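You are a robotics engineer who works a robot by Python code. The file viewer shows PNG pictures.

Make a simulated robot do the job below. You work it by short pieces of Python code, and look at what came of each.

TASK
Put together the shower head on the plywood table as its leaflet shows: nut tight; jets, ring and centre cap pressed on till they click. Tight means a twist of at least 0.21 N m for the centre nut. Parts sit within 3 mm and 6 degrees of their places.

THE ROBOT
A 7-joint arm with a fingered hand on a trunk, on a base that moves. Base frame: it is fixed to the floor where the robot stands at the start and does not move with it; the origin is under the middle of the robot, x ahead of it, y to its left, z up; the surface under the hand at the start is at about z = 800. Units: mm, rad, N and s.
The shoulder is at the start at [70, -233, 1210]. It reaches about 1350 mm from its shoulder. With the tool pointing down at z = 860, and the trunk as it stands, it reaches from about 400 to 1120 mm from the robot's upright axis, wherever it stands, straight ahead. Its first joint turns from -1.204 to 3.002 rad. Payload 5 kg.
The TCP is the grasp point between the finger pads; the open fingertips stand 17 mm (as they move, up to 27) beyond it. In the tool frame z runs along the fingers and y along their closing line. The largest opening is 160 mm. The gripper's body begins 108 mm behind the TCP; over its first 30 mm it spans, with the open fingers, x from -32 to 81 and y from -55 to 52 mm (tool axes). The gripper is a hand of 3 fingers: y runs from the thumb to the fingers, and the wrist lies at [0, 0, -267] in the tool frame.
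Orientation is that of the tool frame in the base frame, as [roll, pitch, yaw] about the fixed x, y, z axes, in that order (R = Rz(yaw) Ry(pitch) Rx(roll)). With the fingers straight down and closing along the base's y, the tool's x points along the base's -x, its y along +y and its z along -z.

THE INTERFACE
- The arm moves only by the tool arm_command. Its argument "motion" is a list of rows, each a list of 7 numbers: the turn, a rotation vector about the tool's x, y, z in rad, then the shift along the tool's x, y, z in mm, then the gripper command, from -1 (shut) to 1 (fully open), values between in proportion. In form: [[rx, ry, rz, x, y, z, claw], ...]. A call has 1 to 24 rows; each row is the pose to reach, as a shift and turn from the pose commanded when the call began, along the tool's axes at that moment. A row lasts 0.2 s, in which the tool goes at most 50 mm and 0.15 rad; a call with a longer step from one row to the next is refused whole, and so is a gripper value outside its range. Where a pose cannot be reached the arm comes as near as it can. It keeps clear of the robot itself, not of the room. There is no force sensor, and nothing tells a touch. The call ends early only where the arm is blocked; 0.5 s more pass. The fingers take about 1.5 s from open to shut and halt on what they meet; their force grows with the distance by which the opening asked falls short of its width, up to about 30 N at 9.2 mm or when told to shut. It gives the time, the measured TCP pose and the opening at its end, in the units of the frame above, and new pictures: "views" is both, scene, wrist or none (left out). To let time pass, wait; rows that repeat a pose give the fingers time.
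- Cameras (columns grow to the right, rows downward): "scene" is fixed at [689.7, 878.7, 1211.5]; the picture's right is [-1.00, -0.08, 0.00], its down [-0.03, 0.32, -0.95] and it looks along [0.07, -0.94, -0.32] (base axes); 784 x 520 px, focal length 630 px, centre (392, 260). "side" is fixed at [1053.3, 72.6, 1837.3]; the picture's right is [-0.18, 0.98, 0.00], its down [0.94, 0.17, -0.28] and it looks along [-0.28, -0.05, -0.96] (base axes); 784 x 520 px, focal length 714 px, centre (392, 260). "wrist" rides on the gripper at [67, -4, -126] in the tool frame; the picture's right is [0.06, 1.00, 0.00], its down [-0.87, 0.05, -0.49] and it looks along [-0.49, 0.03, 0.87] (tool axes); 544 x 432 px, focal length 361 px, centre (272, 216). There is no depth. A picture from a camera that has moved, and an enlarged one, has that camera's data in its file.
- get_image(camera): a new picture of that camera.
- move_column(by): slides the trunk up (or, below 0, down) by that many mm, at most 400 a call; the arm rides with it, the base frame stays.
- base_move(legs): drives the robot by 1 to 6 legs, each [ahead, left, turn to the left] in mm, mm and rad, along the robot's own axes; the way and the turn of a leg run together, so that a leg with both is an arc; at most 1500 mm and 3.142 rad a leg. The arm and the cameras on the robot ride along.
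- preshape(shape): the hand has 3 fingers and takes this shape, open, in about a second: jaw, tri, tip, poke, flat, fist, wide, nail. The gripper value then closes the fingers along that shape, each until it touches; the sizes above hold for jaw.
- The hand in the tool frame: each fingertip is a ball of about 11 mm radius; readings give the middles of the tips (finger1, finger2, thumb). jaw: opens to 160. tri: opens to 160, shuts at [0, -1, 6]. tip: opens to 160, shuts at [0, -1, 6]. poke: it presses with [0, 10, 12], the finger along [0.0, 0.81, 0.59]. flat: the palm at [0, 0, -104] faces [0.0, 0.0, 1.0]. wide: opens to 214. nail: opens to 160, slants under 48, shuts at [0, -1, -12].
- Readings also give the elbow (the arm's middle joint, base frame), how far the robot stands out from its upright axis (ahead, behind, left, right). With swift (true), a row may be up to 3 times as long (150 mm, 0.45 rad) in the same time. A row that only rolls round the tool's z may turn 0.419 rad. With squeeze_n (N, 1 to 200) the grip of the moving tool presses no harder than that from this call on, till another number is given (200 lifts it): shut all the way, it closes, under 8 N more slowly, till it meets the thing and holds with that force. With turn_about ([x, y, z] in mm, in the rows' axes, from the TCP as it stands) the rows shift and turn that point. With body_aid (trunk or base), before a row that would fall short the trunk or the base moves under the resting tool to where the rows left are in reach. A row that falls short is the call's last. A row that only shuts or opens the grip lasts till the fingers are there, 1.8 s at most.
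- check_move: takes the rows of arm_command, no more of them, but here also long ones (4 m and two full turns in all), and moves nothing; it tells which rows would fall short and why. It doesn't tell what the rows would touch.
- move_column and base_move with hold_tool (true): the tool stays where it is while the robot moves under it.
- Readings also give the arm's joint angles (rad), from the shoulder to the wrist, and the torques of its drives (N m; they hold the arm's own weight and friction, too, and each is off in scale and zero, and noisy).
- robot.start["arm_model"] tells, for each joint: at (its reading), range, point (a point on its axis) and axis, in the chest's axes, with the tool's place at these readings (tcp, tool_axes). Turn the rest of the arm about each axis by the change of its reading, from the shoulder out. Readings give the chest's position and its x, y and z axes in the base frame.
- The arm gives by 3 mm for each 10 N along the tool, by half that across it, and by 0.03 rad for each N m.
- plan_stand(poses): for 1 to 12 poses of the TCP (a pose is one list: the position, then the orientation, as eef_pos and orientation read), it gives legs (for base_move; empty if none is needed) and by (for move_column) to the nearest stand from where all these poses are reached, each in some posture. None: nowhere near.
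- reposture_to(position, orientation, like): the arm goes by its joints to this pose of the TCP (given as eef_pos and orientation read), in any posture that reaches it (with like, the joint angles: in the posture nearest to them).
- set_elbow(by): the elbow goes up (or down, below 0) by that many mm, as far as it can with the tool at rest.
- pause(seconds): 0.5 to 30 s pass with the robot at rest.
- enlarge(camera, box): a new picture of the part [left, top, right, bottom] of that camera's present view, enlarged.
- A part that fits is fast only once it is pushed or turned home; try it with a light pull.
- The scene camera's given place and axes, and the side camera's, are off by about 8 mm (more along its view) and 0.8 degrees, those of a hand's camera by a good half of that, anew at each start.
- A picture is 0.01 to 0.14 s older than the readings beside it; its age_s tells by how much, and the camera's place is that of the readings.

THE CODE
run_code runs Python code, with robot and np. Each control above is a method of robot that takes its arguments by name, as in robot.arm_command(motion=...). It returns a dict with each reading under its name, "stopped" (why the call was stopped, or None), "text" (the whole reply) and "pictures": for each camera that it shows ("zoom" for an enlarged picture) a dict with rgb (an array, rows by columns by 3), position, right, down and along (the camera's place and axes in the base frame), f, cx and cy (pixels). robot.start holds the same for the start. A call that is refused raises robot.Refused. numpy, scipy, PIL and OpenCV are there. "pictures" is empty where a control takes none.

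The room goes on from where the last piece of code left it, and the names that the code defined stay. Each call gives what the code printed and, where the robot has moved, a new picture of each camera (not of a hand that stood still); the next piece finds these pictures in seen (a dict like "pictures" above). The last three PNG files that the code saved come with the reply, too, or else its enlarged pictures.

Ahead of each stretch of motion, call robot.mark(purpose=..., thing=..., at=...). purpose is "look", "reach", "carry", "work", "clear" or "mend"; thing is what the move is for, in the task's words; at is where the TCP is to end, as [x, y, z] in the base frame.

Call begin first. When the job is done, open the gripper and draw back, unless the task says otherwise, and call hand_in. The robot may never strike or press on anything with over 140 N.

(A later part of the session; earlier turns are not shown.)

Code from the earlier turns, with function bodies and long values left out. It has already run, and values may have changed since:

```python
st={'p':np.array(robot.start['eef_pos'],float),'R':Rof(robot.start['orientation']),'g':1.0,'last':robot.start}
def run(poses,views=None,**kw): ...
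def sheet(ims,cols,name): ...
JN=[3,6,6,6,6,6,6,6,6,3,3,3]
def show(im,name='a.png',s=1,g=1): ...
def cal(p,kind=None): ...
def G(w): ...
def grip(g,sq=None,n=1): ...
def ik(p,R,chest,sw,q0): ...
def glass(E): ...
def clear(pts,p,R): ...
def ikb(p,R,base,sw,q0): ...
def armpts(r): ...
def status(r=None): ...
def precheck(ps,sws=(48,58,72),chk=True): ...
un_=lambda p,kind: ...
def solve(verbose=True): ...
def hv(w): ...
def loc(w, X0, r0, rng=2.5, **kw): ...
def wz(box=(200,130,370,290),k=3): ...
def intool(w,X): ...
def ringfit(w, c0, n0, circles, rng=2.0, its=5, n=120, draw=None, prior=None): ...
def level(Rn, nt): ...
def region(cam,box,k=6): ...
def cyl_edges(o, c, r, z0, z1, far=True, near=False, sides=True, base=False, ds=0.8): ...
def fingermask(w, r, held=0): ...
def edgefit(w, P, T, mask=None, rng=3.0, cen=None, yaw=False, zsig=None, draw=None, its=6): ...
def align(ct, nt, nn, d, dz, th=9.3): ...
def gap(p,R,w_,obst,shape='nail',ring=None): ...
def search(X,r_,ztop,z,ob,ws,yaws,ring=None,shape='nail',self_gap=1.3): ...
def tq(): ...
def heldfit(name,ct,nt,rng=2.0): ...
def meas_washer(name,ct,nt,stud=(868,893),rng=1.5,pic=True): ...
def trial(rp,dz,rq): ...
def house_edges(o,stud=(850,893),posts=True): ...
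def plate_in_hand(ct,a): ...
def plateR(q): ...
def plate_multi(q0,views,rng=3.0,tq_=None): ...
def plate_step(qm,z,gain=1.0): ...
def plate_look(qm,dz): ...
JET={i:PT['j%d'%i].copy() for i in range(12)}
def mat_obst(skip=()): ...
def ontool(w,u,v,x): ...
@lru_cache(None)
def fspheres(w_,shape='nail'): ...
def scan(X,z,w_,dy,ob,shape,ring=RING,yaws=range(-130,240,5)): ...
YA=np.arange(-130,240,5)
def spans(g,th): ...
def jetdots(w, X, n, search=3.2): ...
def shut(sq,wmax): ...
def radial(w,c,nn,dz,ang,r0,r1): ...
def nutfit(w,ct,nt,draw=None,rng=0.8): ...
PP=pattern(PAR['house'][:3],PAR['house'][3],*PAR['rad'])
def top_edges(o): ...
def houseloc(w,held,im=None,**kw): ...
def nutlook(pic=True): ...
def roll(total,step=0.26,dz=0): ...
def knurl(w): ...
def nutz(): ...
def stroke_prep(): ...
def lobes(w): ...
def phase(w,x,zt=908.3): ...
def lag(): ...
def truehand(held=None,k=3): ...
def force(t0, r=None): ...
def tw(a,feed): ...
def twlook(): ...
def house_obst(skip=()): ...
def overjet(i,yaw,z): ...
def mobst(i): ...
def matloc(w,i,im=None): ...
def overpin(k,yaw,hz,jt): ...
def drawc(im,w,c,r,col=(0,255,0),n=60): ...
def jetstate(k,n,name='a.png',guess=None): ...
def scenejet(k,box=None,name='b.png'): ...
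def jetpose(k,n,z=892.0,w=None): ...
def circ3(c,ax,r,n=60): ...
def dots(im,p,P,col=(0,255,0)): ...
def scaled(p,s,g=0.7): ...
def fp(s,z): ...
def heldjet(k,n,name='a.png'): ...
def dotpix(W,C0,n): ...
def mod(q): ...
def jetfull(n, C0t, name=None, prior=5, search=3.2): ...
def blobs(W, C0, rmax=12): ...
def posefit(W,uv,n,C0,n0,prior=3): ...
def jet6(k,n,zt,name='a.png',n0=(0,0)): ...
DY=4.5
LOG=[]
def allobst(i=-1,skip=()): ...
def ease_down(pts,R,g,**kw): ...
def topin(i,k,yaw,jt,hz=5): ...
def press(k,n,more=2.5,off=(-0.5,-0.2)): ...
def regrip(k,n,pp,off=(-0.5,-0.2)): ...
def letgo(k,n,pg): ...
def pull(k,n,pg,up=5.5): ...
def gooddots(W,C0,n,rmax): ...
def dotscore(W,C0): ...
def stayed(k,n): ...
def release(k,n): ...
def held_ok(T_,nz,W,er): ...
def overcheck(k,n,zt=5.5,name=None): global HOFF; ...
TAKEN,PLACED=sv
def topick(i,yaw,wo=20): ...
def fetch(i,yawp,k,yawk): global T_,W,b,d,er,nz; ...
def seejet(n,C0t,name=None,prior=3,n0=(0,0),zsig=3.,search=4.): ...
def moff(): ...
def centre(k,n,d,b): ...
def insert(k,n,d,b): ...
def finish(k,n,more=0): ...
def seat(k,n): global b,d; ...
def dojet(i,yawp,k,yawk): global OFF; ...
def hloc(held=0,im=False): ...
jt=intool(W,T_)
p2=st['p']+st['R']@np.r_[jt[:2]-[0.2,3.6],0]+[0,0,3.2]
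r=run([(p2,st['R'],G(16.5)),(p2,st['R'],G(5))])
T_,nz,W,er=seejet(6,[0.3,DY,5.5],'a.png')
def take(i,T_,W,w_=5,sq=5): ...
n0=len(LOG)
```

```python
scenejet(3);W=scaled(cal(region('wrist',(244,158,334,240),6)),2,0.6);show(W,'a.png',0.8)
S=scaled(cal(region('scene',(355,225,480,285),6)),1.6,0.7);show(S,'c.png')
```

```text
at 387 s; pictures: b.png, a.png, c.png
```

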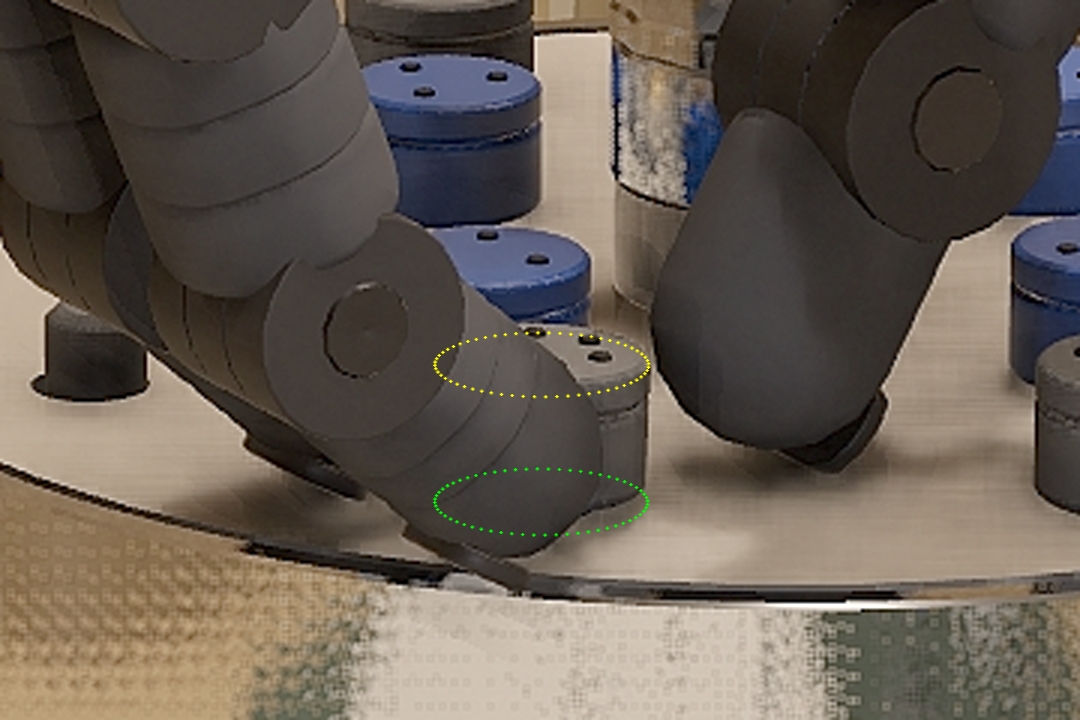

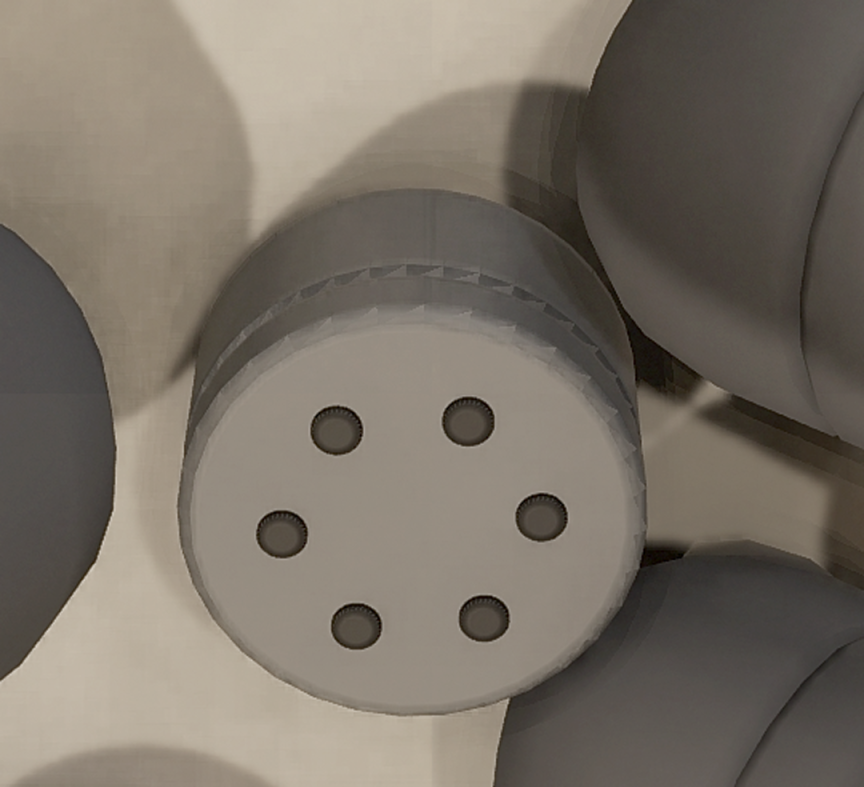

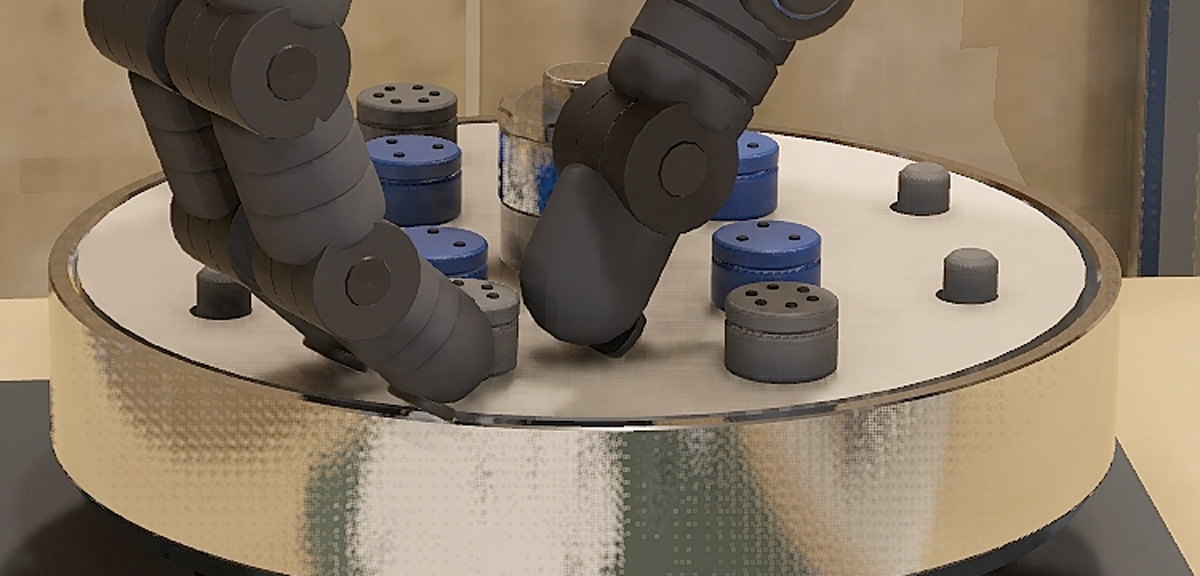

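```python
k=3;R_=st['R'];p0=st['p'].copy();pp=np.r_[PP[k][:2]-[0.2,0.2],906.6]-R_@[0,-5,0]
robot.mark(purpose='work',thing='grey jet',at=[float(v) for v in pp])
mid=lambda a,z:np.r_[p0[:2]*(1-a)+pp[:2]*a,pp[2]+z]
r=run([(p0+[0,0,8],R_,st['g']),(mid(0.2,5),R_,st['g']),(mid(0.7,8),R_,G(10)),(mid(1,7.5),R_,-1),(mid(1,6),R_,-1)],squeeze_n=200);t0=tq();ims=[]
for zs in ((2,-2),(-5.5,-9)):
    r=run([(mid(1,z),R_,-1) for z in zs]);w,x,un,e=hloc((np.array([0,-6,20.]),15));h=un(hv(w)[0])
    print('  pressed: hand',h.round(2),'-cmd',(h-st['p']).round(2),'pin in tool',(R_.T@(PP[k]-h))[:2].round(1),'F',force(t0).round(1),r['fingertips']);ims.append(scenejet(3,name=None)[200:600,340:760])
sheet(ims,2,'b.png')
```

```text
t 388.6 pos [755.2, -124.6, 912.2] err [-1.95 -0.45 -0.4 ] rerr(mrad) [-0.65 -6.06 -2.65] w 0.2
t 389.5 pos [755.7, -124.4, 907.8] err [-1.45 -0.25  3.2 ] rerr(mrad) [-1.8  -4.42 -2.66] w 0.2
  pressed: hand [ 755.05 -125.23  907.2 ] -cmd [-2.1  -1.08  2.6 ] pin in tool [-0.3 -2.4] F [-1.2  1.   7. ] [[15.7, 5.8, 5.2], [-14.7, 5.2, 6.2], [0.3, -6.3, 3.1]]
t 390.4 pos [754.8, -125.7, 908.9] err [-2.35 -1.55 11.3 ] rerr(mrad) [-4.44 -2.38 -2.66] w 0.2
  pressed: hand [ 755.26 -125.51  906.76] -cmd [-1.9  -1.36  9.16] pin in tool [ 0.1 -2.4] F [-4.5  0.4 19.4] [[15.2, 5.2, 3.9], [-14.3, 4.7, 4.0], [-0.3, -5.2, 1.5]]
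at 390 s; pictures: scene, wrist, side, b.png
```

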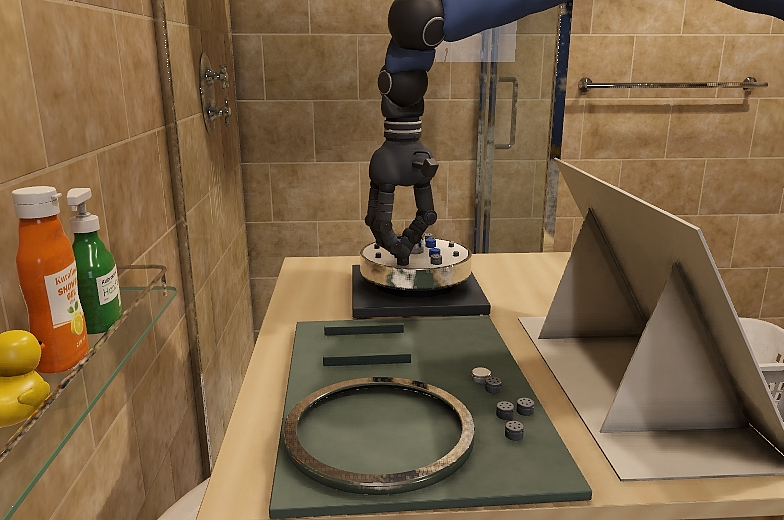

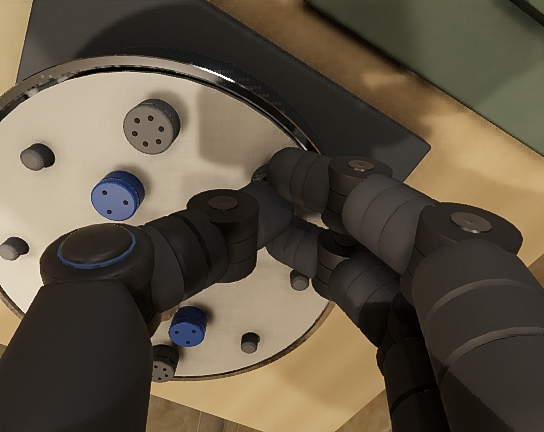

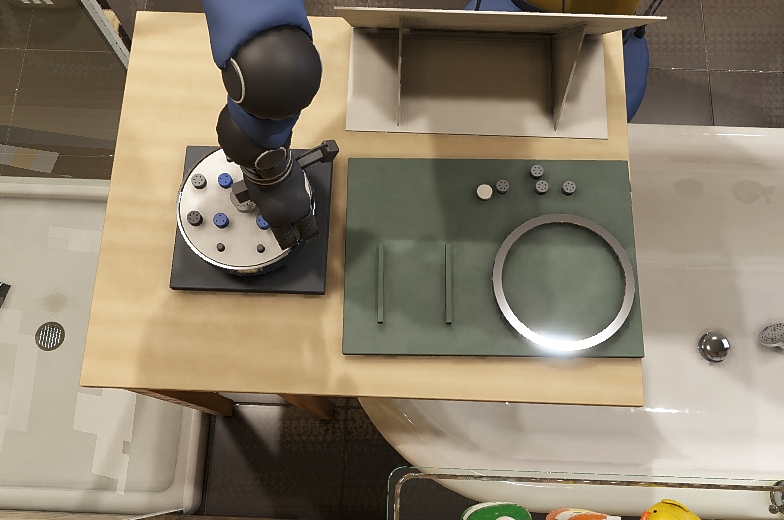

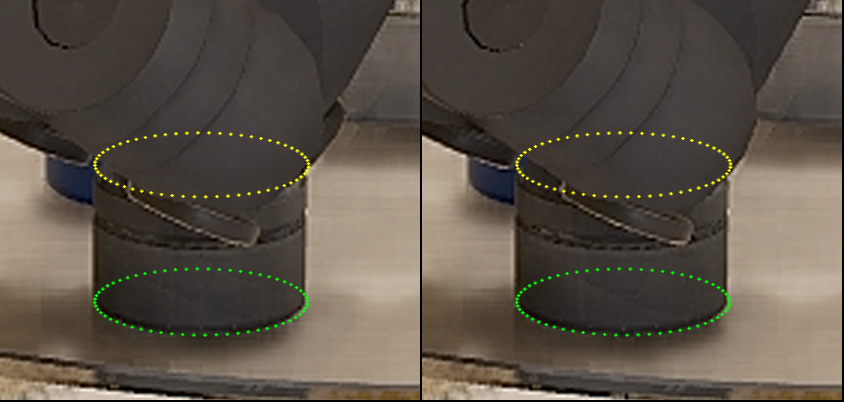

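```python
n0=len(LOG);pg,d=regrip(3,6,pp,off=np.array([-0.8,-1.2]))
if d is not None and abs(d[2]-5.1)<0.8:
    z=pull(3,6,pg-[0,0,0.3])
    if z<1: PLACED[3]=np.r_[PP[3][:2],891.4];print('DONE')
sheet(LOG[n0:],3,'a.png')
sv=set(TAKEN)
for first in (5,8):
    TAKEN=set(sv)|{first}
    for i in (5,6,7,8):
        if i!=first: print('after',first,'grey',i,spans(scan(JET[i],829.5,19,DY,mobst(i),'tri'),6))
TAKEN=sv
```

```text
t 392.1 pos [751.3, -128.0, 897.1] err [ 0.52 -0.09  1.7 ] rerr(mrad) [-0.41 -4.66 -3.66] w 18.6
  dots 6 err 0.11 in tool [0.16 3.43 4.81] axis [-0. -0.  1.]
  fit 0.057 229 top-pin [ 0.01 -0.11  5.01] foot-pin [ 0.03 -0.11 -8.49] hand-cmd [-0.26 -1.11  0.69]
t 393.3 pos [750.4, -127.4, 895.6] err [-0.38  0.51  0.2 ] rerr(mrad) [-1.55 -3.02 -3.66] w 8.1
[[15.1, 12.0, 5.2], [-15.2, 12.5, 5.0], [0.2, -15.2, 3.9]]
t 394.2 pos [751.3, -128.4, 902.0] err [ 0.52 -0.49  1.4 ] rerr(mrad) [-1.22 -5.24 -0.65] w 5.3
[[15.4, 10.0, 6.7], [-15.1, 10.5, 6.1], [-0.6, -14.3, 4.1]] F [ 0.3  0.3 -0.7]
  under pull: jet up by -0.6 [0.57 0.31 0.51 0.53 0.76 0.67] hand z 901.0, -cmd 0.4
DONE
after 5 grey 6 45..45(7@45) 180..180(7@180)
after 5 grey 7 
after 5 grey 8 -90..-80(7@-85) -40..-30(7@-35) 50..85(11@60) 100..110(7@110)
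after 8 grey 5 -40..-40(7@-40) 95..95(7@95)
after 8 grey 6 45..45(7@45) 180..180(7@180)
after 8 grey 7 0..0(7@0) 225..225(7@225)
at 396 s; pictures: scene, wrist, side, a.png
```

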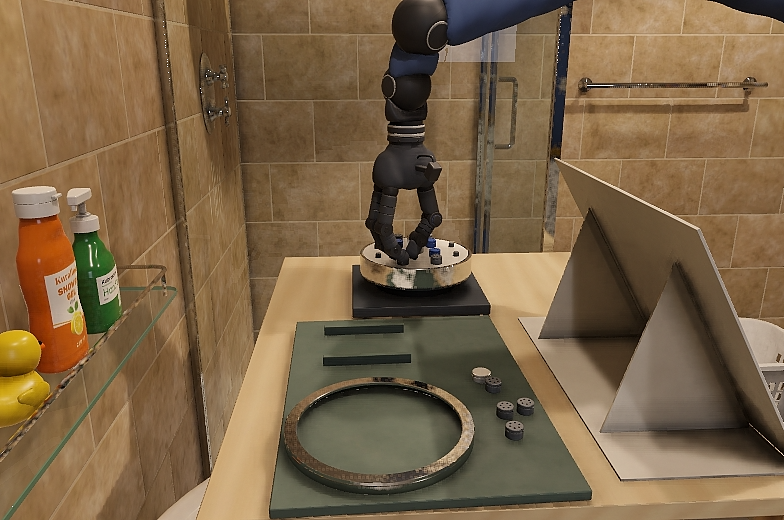

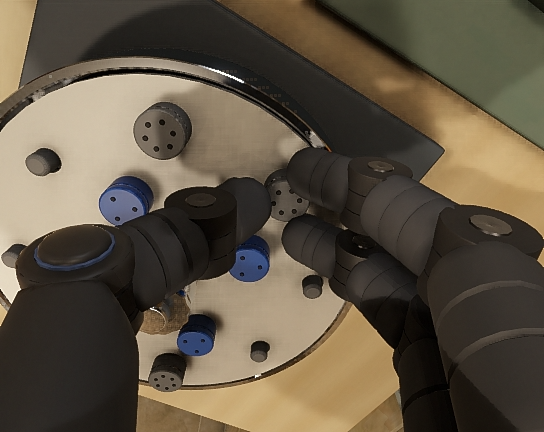

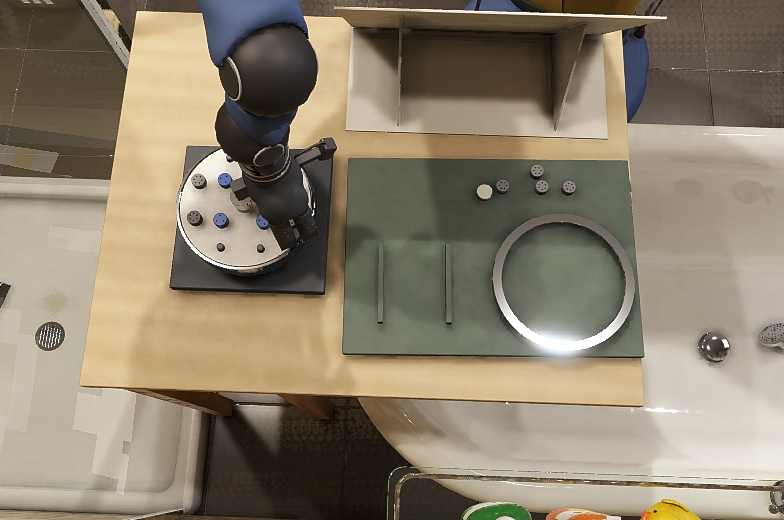

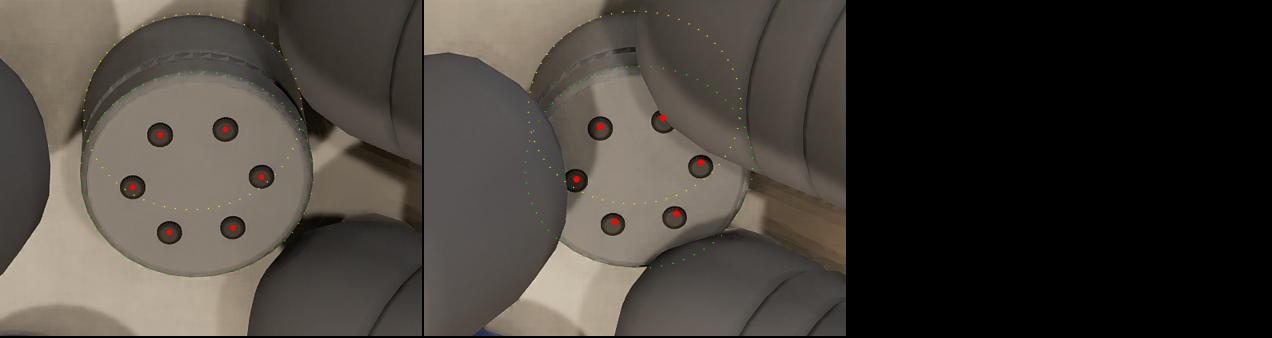

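```python
def press(k,n,more=2.5,off=(-0.5,-0.2)):
    p0=st['p']-[0,0,more];R_=st['R'];off=np.asarray(off)
    pp=np.r_[PP[k][:2]-off,906.6]-R_@[0,-5,0]
    robot.mark(purpose='work',thing=('blue' if n==3 else 'grey')+' jet',at=[float(v) for v in pp])
    mid=lambda a,z:np.r_[p0[:2]*(1-a)+pp[:2]*a,pp[2]+z]
    ps=([(p0,R_,st['g'])] if more>0 else [])+[(p0,R_,G(17)),(p0+[0,0,7],R_,G(17)),(mid(0.1,8),R_,G(17)),(mid(0.55,11),R_,G(12)),(mid(0.95,10.5),R_,-1),(mid(1,9),R_,-1)]
    r=run(ps[:2 if more>0 else 1]);r=run(ps[2 if more>0 else 1:],squeeze_n=200)
    if r['grip_width']>2: print('fingers not shut',r['fingertips']);return None
    w,x,un,e=hloc((np.array([0,-6,20.]),15));h=un(hv(w)[0]);er_=(h-st['p'])[:2]-off;pp=pp-np.r_[0.6*np.clip(er_,-3,3),0];print('  aim off by',er_.round(1))
    t0=tq();r=run([(pp+[0,0,z],R_,-1) for z in (4.5,0,-4,-7.5)])
    w,x,un,e=hloc((np.array([0,-6,20.]),15));h=un(hv(w)[0]);print('  pressed: hand',h.round(2),'-cmd',(h-st['p']).round(2),'pin in tool',(R_.T@(PP[k]-h))[:2].round(1),'F',force(t0).round(1),r['fingertips'])
    return pp
ok=dojet(5,-39,4,-17)
```

```text
gaps [10, 29, 46, 64, 96, 99, 93, 77, 61, 35, 18, 13] | at the jet 7.6
12 rows; min clear glass/board [[182.0, 76.0], [155.0, 76.0], [130.0, 76.0]] every row is in reach
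t 399.6 pos [615.2, 166.5, 852.0] err [-0.81  1.71  1.5 ] rerr(mrad) [-0.61  1.78  2.09] w 21.8
  dots 6 err 0.09 in tool [-1.85  4.58 26.51] axis [ 0. -0.  1.]
t 400.7 pos [615.7, 164.3, 830.0] err [-2.14  0.5   0.48] rerr(mrad) [0.17 1.15 2.09] w 18.8
t 401.5 pos [615.7, 164.2, 830.0] err [-2.14  0.4   0.48] rerr(mrad) [0.17 1.15 2.09] w 11.0
[[15.1, 15.5, 6.1], [-15.7, 14.6, 5.8], [0.7, -16.3, 3.7]]
  dots 6 err 0.14 in tool [0.72 3.38 4.98] axis [-0.02 -0.03  1.  ]
gaps [6, 22, 52, 70, 86, 99, 99, 80, 56, 38, 34, 33, 21, 12, 8, 5] | at the pin 16.0
16 rows; min clear glass/board [[189.0, 79.0], [167.0, 79.0], [146.0, 79.0]] every row is in reach
t 405.2 pos [799.7, -162.7, 911.3] err [0.28 0.14 0.54] rerr(mrad) [-0.31 -3.04 -0.89] w 9.6
[[15.1, 15.5, 6.1], [-15.7, 14.6, 5.8], [-0.9, -16.0, 5.3]]
  dots 6 err 0.15 in tool [0.49 3.67 5.41] axis [-0.03 -0.09  1.  ]
  fit 0.021 115 top-pin [ 1.74 -0.01 18.82] foot-pin [2.08 1.2  5.38] hand-cmd [ 0.54 -1.39 -0.27]
t 406.1 pos [799.1, -163.6, 903.1] err [0.95 0.31 3.38] rerr(mrad) [-0.31 -3.04 -0.89] w 9.3
[[15.1, 15.5, 6.1], [-14.9, 15.4, 7.0], [-0.1, -15.3, 3.5]]
  dots 6 err 0.17 in tool [0.31 4.37 4.43] axis [ 0.04 -0.    1.  ]
  fit 0.003 115 top-pin [ 0.56 -0.04 11.19] foot-pin [ 0.03 -0.   -2.3 ] hand-cmd [ 0.24 -0.98  2.19]
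t 407.5 pos [798.0, -164.9, 899.2] err [-0.15 -0.99  0.98] rerr(mrad) [-0.31 -3.04 -0.89] w 16.8
t 409.0 pos [799.4, -155.4, 918.2] err [-1.11 -0.48  2.6 ] rerr(mrad) [-0.31 -3.04 -0.89] w 0.1
  aim off by [-0.2 -0.6]
t 410.0 pos [800.9, -156.4, 908.4] err [ 0.28 -1.85  9.3 ] rerr(mrad) [-2.99 -4.31 -0.89] w 0.1
  pressed: hand [ 800.71 -156.48  906.51] -cmd [ 0.1  -1.93  7.41] pin in tool [ 0.6 -4.5] F [-1.7 -1.3 13. ] [[15.1, 3.7, 4.6], [-15.2, 3.7, 3.4], [0.2, -3.7, 2.8]]
t 412.0 pos [796.7, -163.5, 897.5] err [-0.58 -0.37  2.1 ] rerr(mrad) [-2.4  -2.4  -0.89] w 17.6
  dots 6 err 0.10 in tool [-1.16  3.79  4.9 ] axis [0. 0. 1.]
  fit 0.018 97 top-pin [-0.03 -0.    5.31] foot-pin [-0.08 -0.02 -8.19] hand-cmd [-0.71 -0.73  1.1 ]
t 412.9 pos [796.7, -163.2, 897.5] err [-0.58 -0.07  2.1 ] rerr(mrad) [ 0.64 -3.33 -0.88] w 9.7
[[14.2, 13.2, 5.9], [-14.7, 14.4, 6.5], [-0.5, -13.3, 4.3]]
t 414.2 pos [797.3, -164.0, 899.8] err [ 0.02 -0.87 -0.8 ] rerr(mrad) [ 0.64 -3.33 -0.88] w 7.2
[[15.7, 12.4, 6.6], [-14.8, 13.7, 5.1], [-0.5, -13.3, 4.3]] F [ 0.1  1.9 -2.2]
  under pull: jet up by -0.0 [0.38 0.66 0.46 0.72 0.23 0.62] hand z 899.2, -cmd -1.4
DONE pin 4
at 414 s; pictures: scene, wrist, side, a.png
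```

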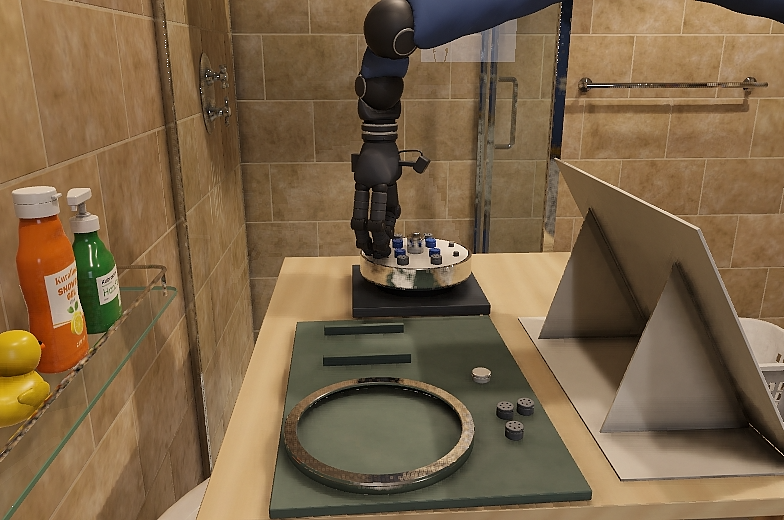

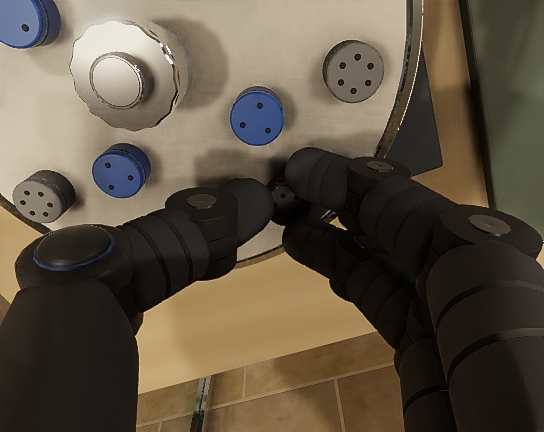

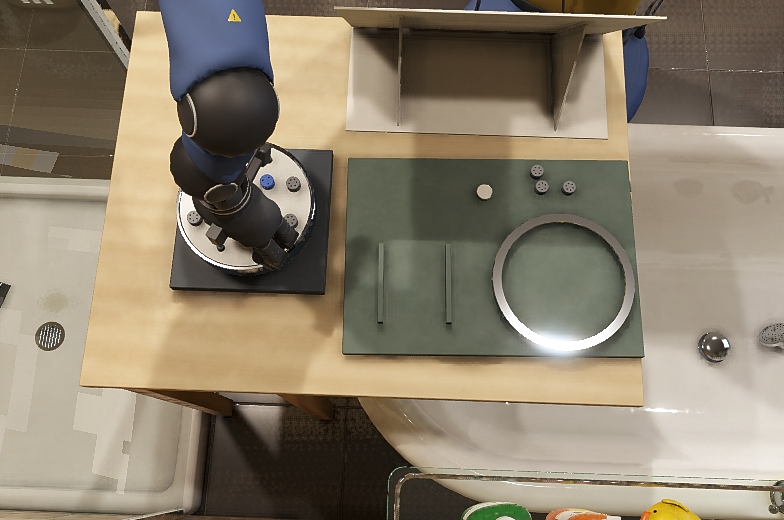

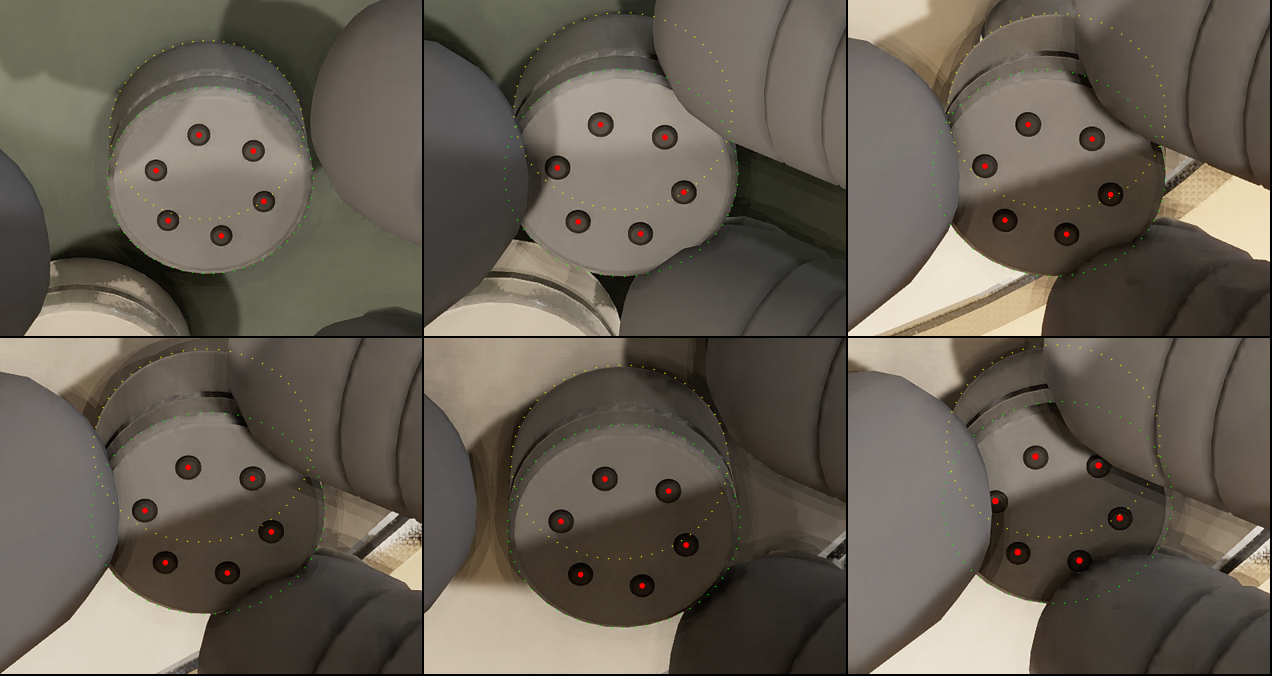

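```python
print(' '.join('%d:%.1f'%(a,b) for a,b in zip(YA,scan(JET[8],829.5,20,DY,mobst(8),'tri')) if b>4.5 and a<130))
ok=dojet(8,-35,5,-10)
```

```text
-95:5.9 -90:6.8 -85:6.9 -80:6.3 -75:5.5 -70:5.0 -65:4.7 -60:4.6 -55:4.8 -50:5.2 -45:5.5 -40:6.0 -35:6.8 -30:5.9 45:4.5 50:6.7 55:8.9 60:10.7 65:9.2 70:8.0 75:7.0 80:6.3 85:5.7 90:5.4 95:5.4 100:5.6 105:6.1 110:6.8 115:5.3
gaps [10, 28, 38, 38, 57, 82, 99, 99, 95, 87, 79, 71, 58, 34, 17, 13] | at the jet 6.8
16 rows; min clear glass/board [[188.0, 69.0], [166.0, 69.0], [144.0, 69.0]] every row is in reach
t 417.8 pos [596.7, 266.2, 850.3] err [-3.33  0.83 -0.2 ] rerr(mrad) [ 1.22 -4.52 -2.72] w 19.7
  dots 6 err 0.14 in tool [-1.63  7.39 24.6 ] axis [ 0. -0.  1.]
t 419.6 pos [603.2, 265.2, 830.9] err [-0.16 -1.73  0.14] rerr(mrad) [ 1.22 -4.52 -2.72] w 16.6
t 420.3 pos [602.1, 264.3, 830.5] err [-1.26 -2.63 -0.26] rerr(mrad) [-3.27 -0.15 -1.73] w 11.2
[[14.8, 15.4, 5.6], [-14.6, 14.7, 6.4], [-0.5, -18.1, 5.1]]
  dots 6 err 0.14 in tool [0.64 2.62 4.67] axis [-0.02 -0.03  1.  ]
gaps [12, 29, 53, 66, 78, 84, 97, 99, 99, 78, 54, 36, 33, 33, 35, 21, 12, 8, 5] | at the pin 6.1
19 rows; min clear glass/board [[154.0, 69.0], [154.0, 69.0], [141.0, 69.0]] every row is in reach
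t 425.1 pos [808.6, -218.0, 910.5] err [0.35 0.24 0.05] rerr(mrad) [-4.41 -4.3  -0.07] w 11.2
[[14.8, 15.4, 5.6], [-14.6, 14.7, 6.4], [1.2, -17.8, 4.5]]
  dots 6 err 0.15 in tool [0.55 3.52 4.32] axis [-0.    0.02  1.  ]
  fit 0.014 126 top-pin [ 0.81  1.54 19.08] foot-pin [0.86 1.3  5.59] hand-cmd [-0.34 -0.41 -0.75]
t 426.2 pos [807.0, -220.1, 901.5] err [-0.61 -0.59  2.78] rerr(mrad) [-4.41 -4.3  -0.07] w 11.6
[[15.0, 13.3, 6.4], [-14.7, 14.2, 6.2], [-0.6, -16.1, 3.5]]
  dots 6 err 0.17 in tool [0.68 3.67 2.78] axis [-0.01  0.01  1.  ]
  fit 0.027 124 top-pin [-0.14  0.1  11.02] foot-pin [ 0.03  0.01 -2.47] hand-cmd [-0.56 -0.77  1.38]
t 427.4 pos [807.2, -219.4, 898.1] err [-0.41  0.11  0.88] rerr(mrad) [-2.09 -2.68 -0.06] w 16.9
t 428.9 pos [807.2, -210.8, 915.5] err [-1.47  0.22 -0.1 ] rerr(mrad) [-2.09 -2.68 -0.06] w 0.0
  aim off by [-0.2  0.6]
t 430.2 pos [809.7, -211.7, 908.0] err [ 0.9  -0.35  8.9 ] rerr(mrad) [-5.39 -4.13 -0.07] w 0.0
  pressed: hand [ 808.6  -212.74  906.24] -cmd [-0.2  -1.38  7.14] pin in tool [ 0.7 -4.1] F [-0.5 -1.1 13.4] [[14.7, 4.3, 5.2], [-14.3, 3.8, 4.7], [-0.6, -2.9, 2.2]]
t 431.9 pos [805.8, -220.2, 898.0] err [-0.71 -0.72  2.6 ] rerr(mrad) [-1.92 -1.69 -0.06] w 17.2
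  dots 6 err 0.07 in tool [-1.11  3.49  4.92] axis [ 0. -0.  1.]
  fit 0.017 124 top-pin [0.03 0.   5.24] foot-pin [ 0.01  0.01 -8.26] hand-cmd [-1.   -0.39  1.06]
t 432.6 pos [806.0, -219.3, 898.1] err [-0.51  0.18  2.7 ] rerr(mrad) [-2.09 -2.68 -0.06] w 8.6
[[15.5, 12.5, 5.6], [-15.0, 13.4, 6.5], [0.0, -15.2, 4.1]]
t 433.5 pos [806.8, -218.9, 902.0] err [0.29 0.58 1.4 ] rerr(mrad) [-2.09 -2.68 -0.06] w 4.9
[[15.0, 11.5, 6.1], [-15.1, 11.9, 5.9], [0.0, -13.3, 3.5]] F [-0.1  0.9 -1.4]
  under pull: jet up by -0.2 [0.53 0.46 0.55 0.43 0.43 0.44] hand z 901.1, -cmd 0.5
DONE pin 5
at 434 s; pictures: scene, wrist, side, a.png
```

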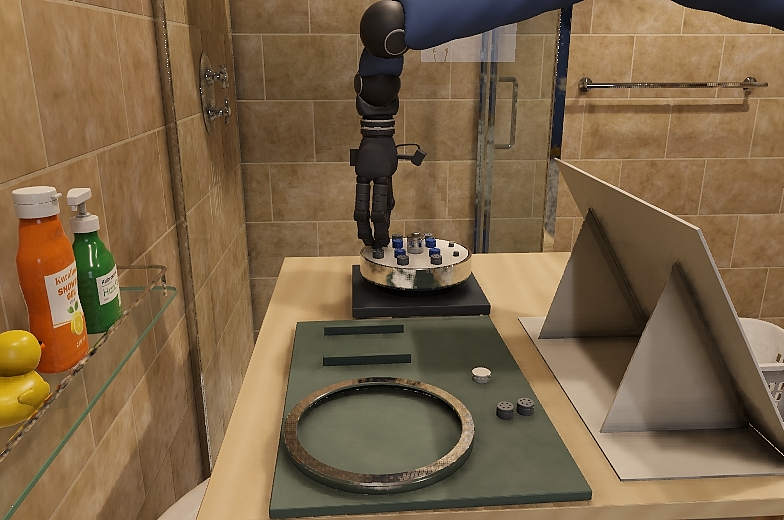

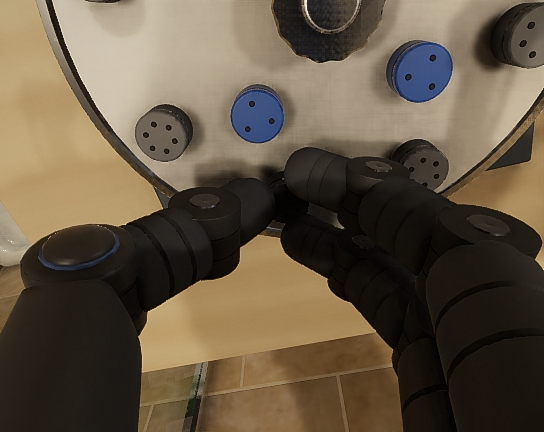

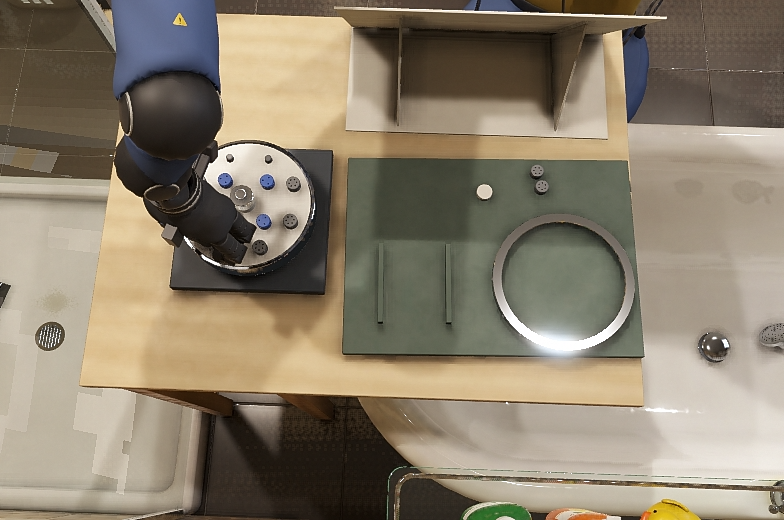

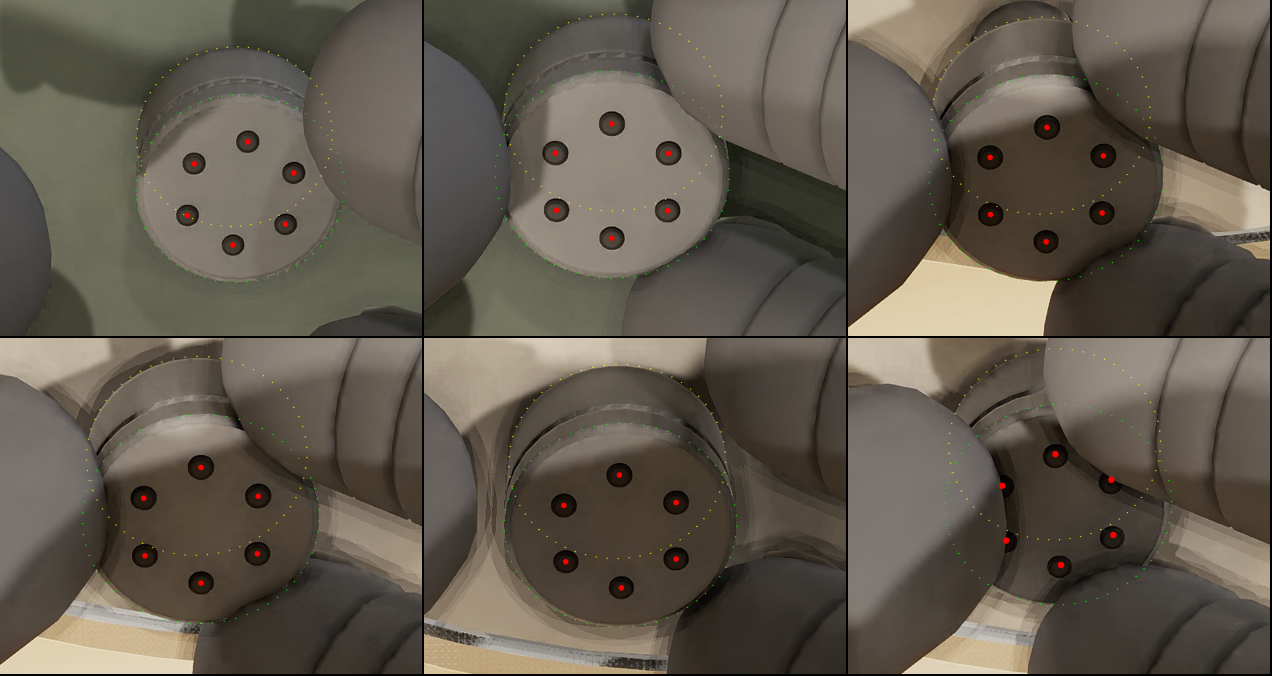

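```python
print(' '.join('%d:%.1f'%(a,b) for a,b in zip(YA,scan(JET[7],829.5,20,DY,mobst(7),'tri')) if b>4.5 and a<130))
ok=dojet(7,1,0,20)
```

```text
-130:6.2 -5:5.6 0:7.5 5:5.9
gaps [10, 28, 33, 35, 36, 51, 71, 99, 99, 87, 79, 74, 59, 34, 17, 13] | at the jet 7.3
16 rows; min clear glass/board [[153.0, 58.0], [153.0, 58.0], [139.0, 58.0]] every row is in reach
t 437.9 pos [609.3, 222.1, 850.5] err [-0.01 -1.15  0.  ] rerr(mrad) [-1.52 -4.03  1.14] w 20.5
  dots 6 err 0.20 in tool [ 1.14  5.81 24.5 ] axis [0. 0. 1.]
t 438.9 pos [608.6, 225.8, 830.3] err [ 0.26  0.96 -0.52] rerr(mrad) [-1.52 -4.03  1.14] w 17.2
t 440.0 pos [608.7, 225.8, 830.4] err [ 0.36  0.96 -0.42] rerr(mrad) [-1.52 -4.03  1.14] w 12.0
[[15.8, 14.4, 5.1], [-14.9, 15.3, 6.7], [-0.2, -17.6, 3.9]]
  dots 6 err 0.10 in tool [-0.24  3.65  4.86] axis [-0.02 -0.    1.  ]
gaps [6, 22, 52, 71, 77, 89, 99, 99, 86, 60, 43, 38, 37, 35, 21, 12, 8, 5] | at the pin 12.9
18 rows; min clear glass/board [[149.0, 44.0], [128.0, 44.0], [106.0, 44.0]] every row is in reach
t 444.1 pos [672.4, -240.2, 911.8] err [-1.3  -0.74  1.16] rerr(mrad) [-3.03 -2.17  0.53] w 10.5
[[15.0, 13.5, 4.1], [-14.9, 15.3, 6.7], [0.0, -15.8, 3.2]]
  dots 6 err 0.24 in tool [-0.31  3.63  5.22] axis [ 0.02 -0.03  1.  ]
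  fit 0.040 247 top-pin [ 0.87 -0.43 18.67] foot-pin [0.64 0.03 5.18] hand-cmd [-0.09 -1.28 -0.46]
t 445.1 pos [674.3, -240.2, 900.6] err [ 1.   -0.42  1.  ] rerr(mrad) [-2.35 -4.05  0.52] w 10.6
[[15.0, 13.5, 4.1], [-14.9, 15.3, 6.7], [0.0, -15.8, 3.2]]
  dots 6 err 0.08 in tool [-0.34  3.75  3.46] axis [ 0.08 -0.07  0.99]
  fit 0.048 260 top-pin [ 1.07 -0.94 10.14] foot-pin [ 0.03 -0.03 -3.29] hand-cmd [ 0.51 -1.6   0.29]
t 446.3 pos [672.9, -240.3, 899.7] err [-0.4  -0.52  0.1 ] rerr(mrad) [-0.47 -3.36  0.52] w 15.8
t 447.8 pos [668.9, -232.3, 917.2] err [-1.25 -1.19  1.6 ] rerr(mrad) [-0.47 -3.36  0.52] w 0.0
  aim off by [-0.2 -0.4]
t 448.9 pos [670.2, -232.9, 907.1] err [-0.09 -2.05  8.  ] rerr(mrad) [-4.91 -2.85 -0.48] w 0.0
  pressed: hand [ 670.26 -232.65  905.74] -cmd [-0.03 -1.79  6.64] pin in tool [ 0.  -4.4] F [-3.2 -2.5 14.5] [[15.1, 4.9, 4.3], [-15.2, 4.4, 4.1], [-0.5, -3.4, 1.6]]
t 450.4 pos [673.6, -239.5, 897.4] err [ 0.97 -0.33  2.  ] rerr(mrad) [-3.03 -2.17  0.53] w 17.1
  dots 6 err 0.08 in tool [-0.28  4.92  5.13] axis [0. 0. 1.]
  fit 0.046 283 top-pin [0.12 0.11 4.95] foot-pin [ 0.11  0.08 -8.55] hand-cmd [ 0.67 -2.23  0.99]
t 451.1 pos [673.2, -240.7, 897.2] err [ 0.57 -1.53  1.8 ] rerr(mrad) [-3.03 -2.17  0.53] w 7.7
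[[14.3, 13.7, 5.8], [-15.0, 14.3, 5.5], [1.0, -15.1, 3.6]]
t 452.0 pos [673.6, -241.8, 900.4] err [ 0.97 -2.63 -0.2 ] rerr(mrad) [-1.41 -3.71  0.52] w 5.4
[[14.2, 12.9, 6.3], [-14.7, 12.2, 6.0], [-0.3, -13.0, 3.6]] F [ 1.3  1.2 -2.6]
  under pull: jet up by -0.3 [0.29 0.48 0.5  0.46 0.12 0.7 ] hand z 899.4, -cmd -1.2
DONE pin 0
at 452 s; pictures: scene, wrist, side, a.png
```

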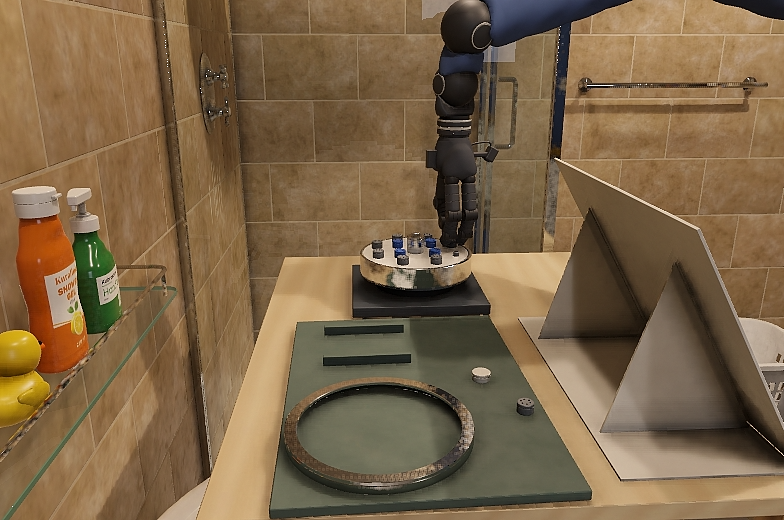

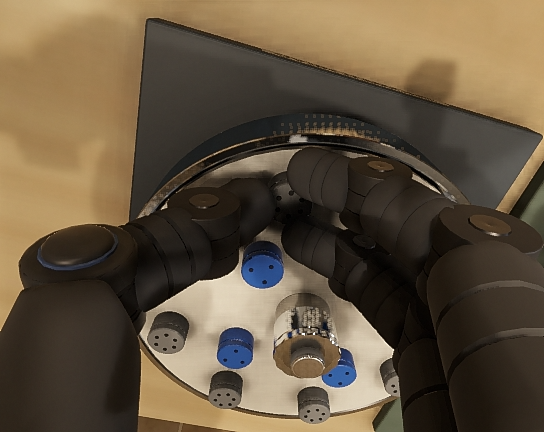

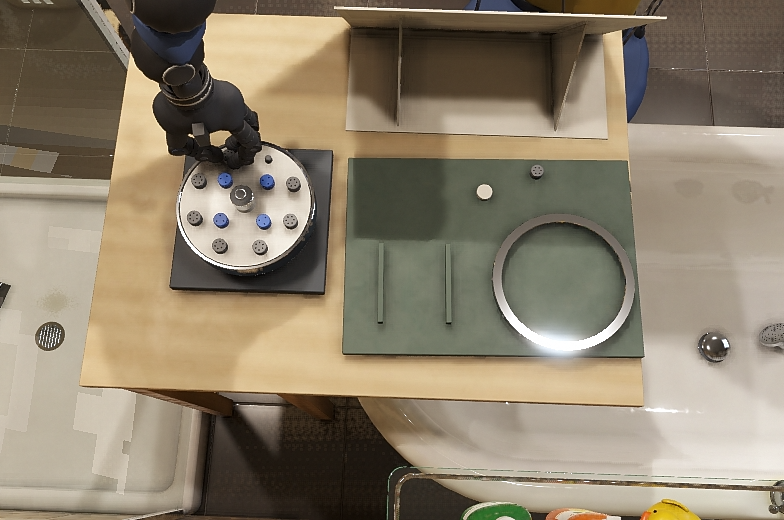

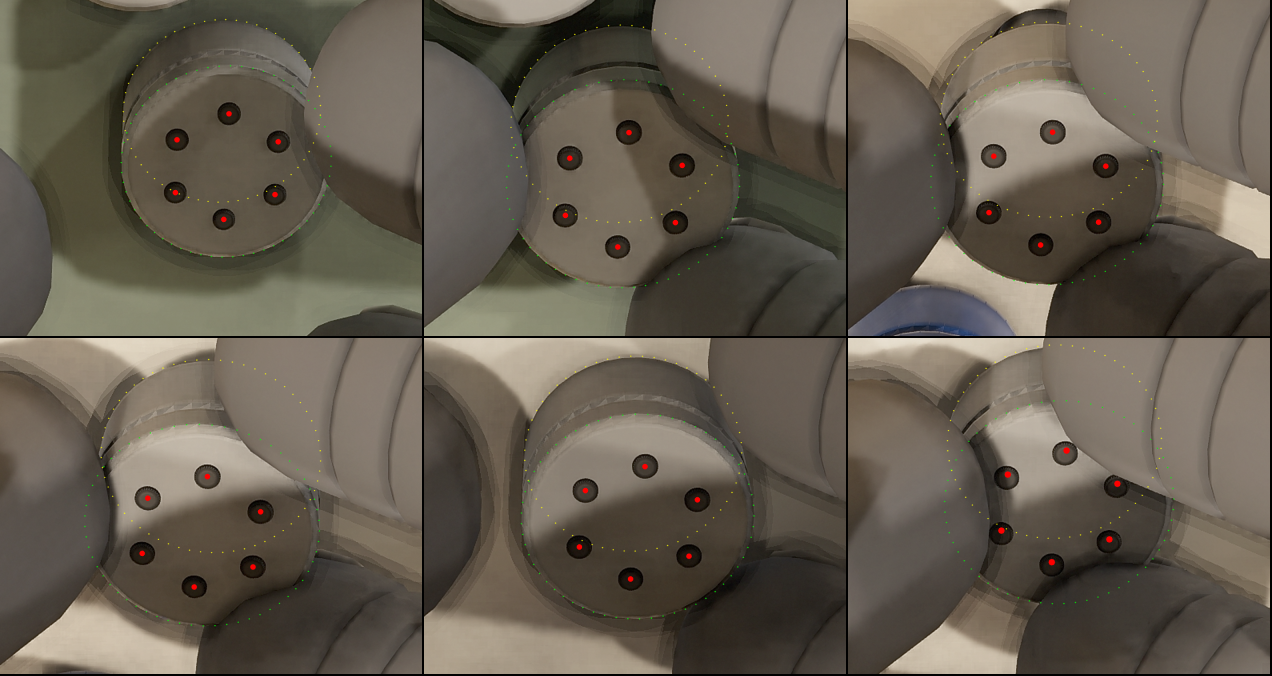

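```python
ok=dojet(6,28,1,33)
```

```text
gaps [10, 27, 37, 41, 44, 58, 80, 99, 99, 88, 80, 74, 58, 33, 17, 13] | at the jet 34.1
16 rows; min clear glass/board [[150.0, 32.0], [129.0, 32.0], [106.0, 32.0]] every row is in reach
t 455.7 pos [587.3, 212.7, 852.4] err [ 0.37 -0.6   1.9 ] rerr(mrad) [ 1.46 -1.49  0.9 ] w 19.4
  dots 6 err 0.22 in tool [-0.26  4.73 26.3 ] axis [ 0. -0.  1.]
t 456.7 pos [586.3, 214.2, 831.1] err [-0.79  0.22  1.45] rerr(mrad) [ 1.46 -1.49  0.9 ] w 15.5
t 457.5 pos [586.3, 214.1, 831.2] err [-0.79  0.12  1.55] rerr(mrad) [ 1.46 -1.49  0.9 ] w 12.4
[[15.0, 15.4, 5.5], [-15.2, 14.7, 6.8], [0.2, -15.8, 3.8]]
  dots 6 err 0.09 in tool [0.2  4.42 4.36] axis [ 0.04 -0.    1.  ]
gaps [46, 57, 71, 74, 83, 99, 99, 99, 73, 50, 40, 35, 21, 12, 7, 5] | at the pin 13.9
16 rows; min clear glass/board [[160.0, 33.0], [138.0, 33.0], [117.0, 33.0]] every row is in reach
t 461.0 pos [667.7, -185.0, 912.9] err [ 0.81 -1.45  2.76] rerr(mrad) [-0.5  -0.32 -1.37] w 12.4
[[15.0, 15.4, 5.5], [-15.2, 14.7, 6.8], [0.2, -15.8, 3.8]]
  dots 6 err 0.10 in tool [0.07 4.45 4.32] axis [ 0.04 -0.01  1.  ]
  fit 0.049 214 top-pin [ 1.49 -1.32 19.16] foot-pin [ 1.01 -1.22  5.67] hand-cmd [ 0.5  -2.19 -0.36]
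t 461.9 pos [665.5, -183.7, 905.3] err [-0.73 -0.59  1.32] rerr(mrad) [-2.18 -1.41 -1.37] w 12.5
  dots 6 err 0.10 in tool [0.   4.57 4.56] axis [-0.02 -0.02  1.  ]
  fit 0.053 213 top-pin [-0.28 -0.25 13.03] foot-pin [ 0.02  0.03 -0.46] hand-cmd [-0.6  -1.69 -0.11]
t 462.8 pos [665.4, -183.6, 901.8] err [-0.99  0.17  2.86] rerr(mrad) [-1.09 -3.09 -1.37] w 11.7
[[15.0, 14.9, 5.6], [-14.7, 16.0, 5.9], [-0.2, -15.9, 3.7]]
  dots 6 err 0.10 in tool [-0.03  4.78  3.36] axis [-0.05 -0.02  1.  ]
  fit 0.051 219 top-pin [-0.55 -0.3  10.67] foot-pin [ 0.1  -0.03 -2.81] hand-cmd [-0.94 -1.29  1.38]
t 463.7 pos [665.3, -185.5, 899.0] err [-1.09 -1.73  0.06] rerr(mrad) [-2.18 -1.41 -1.37] w 16.9
t 465.2 pos [660.0, -177.7, 919.0] err [-1.52 -1.98  3.4 ] rerr(mrad) [-2.18 -1.41 -1.37] w 0.1
  aim off by [ 0.  -0.6]
t 466.3 pos [662.1, -177.0, 907.5] err [ 0.61 -1.61  8.4 ] rerr(mrad) [-5.82 -4.98  0.63] w 0.1
  pressed: hand [ 662.26 -176.91  906.08] -cmd [ 0.77 -1.52  6.98] pin in tool [ 1.1 -3.8] F [-1.2  0.1 15. ] [[15.1, 5.2, 3.9], [-13.7, 4.2, 5.5], [0.0, -1.8, 1.8]]
t 468.0 pos [665.5, -183.4, 897.5] err [-0.32 -0.53  2.1 ] rerr(mrad) [ 1.04 -0.52 -1.37] w 18.8
  dots 6 err 0.11 in tool [-0.06  4.59  4.62] axis [0. 0. 1.]
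  fit 0.035 221 top-pin [0.03 0.01 5.18] foot-pin [-0.01 -0.01 -8.32] hand-cmd [ 0.08 -1.73  0.69]
t 469.3 pos [666.2, -184.8, 895.6] err [ 0.38 -1.93  0.2 ] rerr(mrad) [ 1.04 -0.52 -1.37] w 9.0
[[13.9, 12.1, 4.6], [-14.5, 12.9, 6.1], [0.0, -14.2, 3.9]]
t 470.0 pos [666.5, -183.8, 901.8] err [ 0.68 -0.93  1.2 ] rerr(mrad) [ 1.04 -0.52 -1.37] w 8.4
[[13.9, 12.1, 4.6], [-14.5, 12.9, 6.1], [0.0, -14.2, 3.9]] F [-0.3 -1.2 -1.8]
  under pull: jet up by -0.2 [0.63 0.63 0.25 0.65 0.63 0.  ] hand z 900.0, -cmd -0.6
DONE pin 1
at 470 s; pictures: scene, wrist, side, a.png
```

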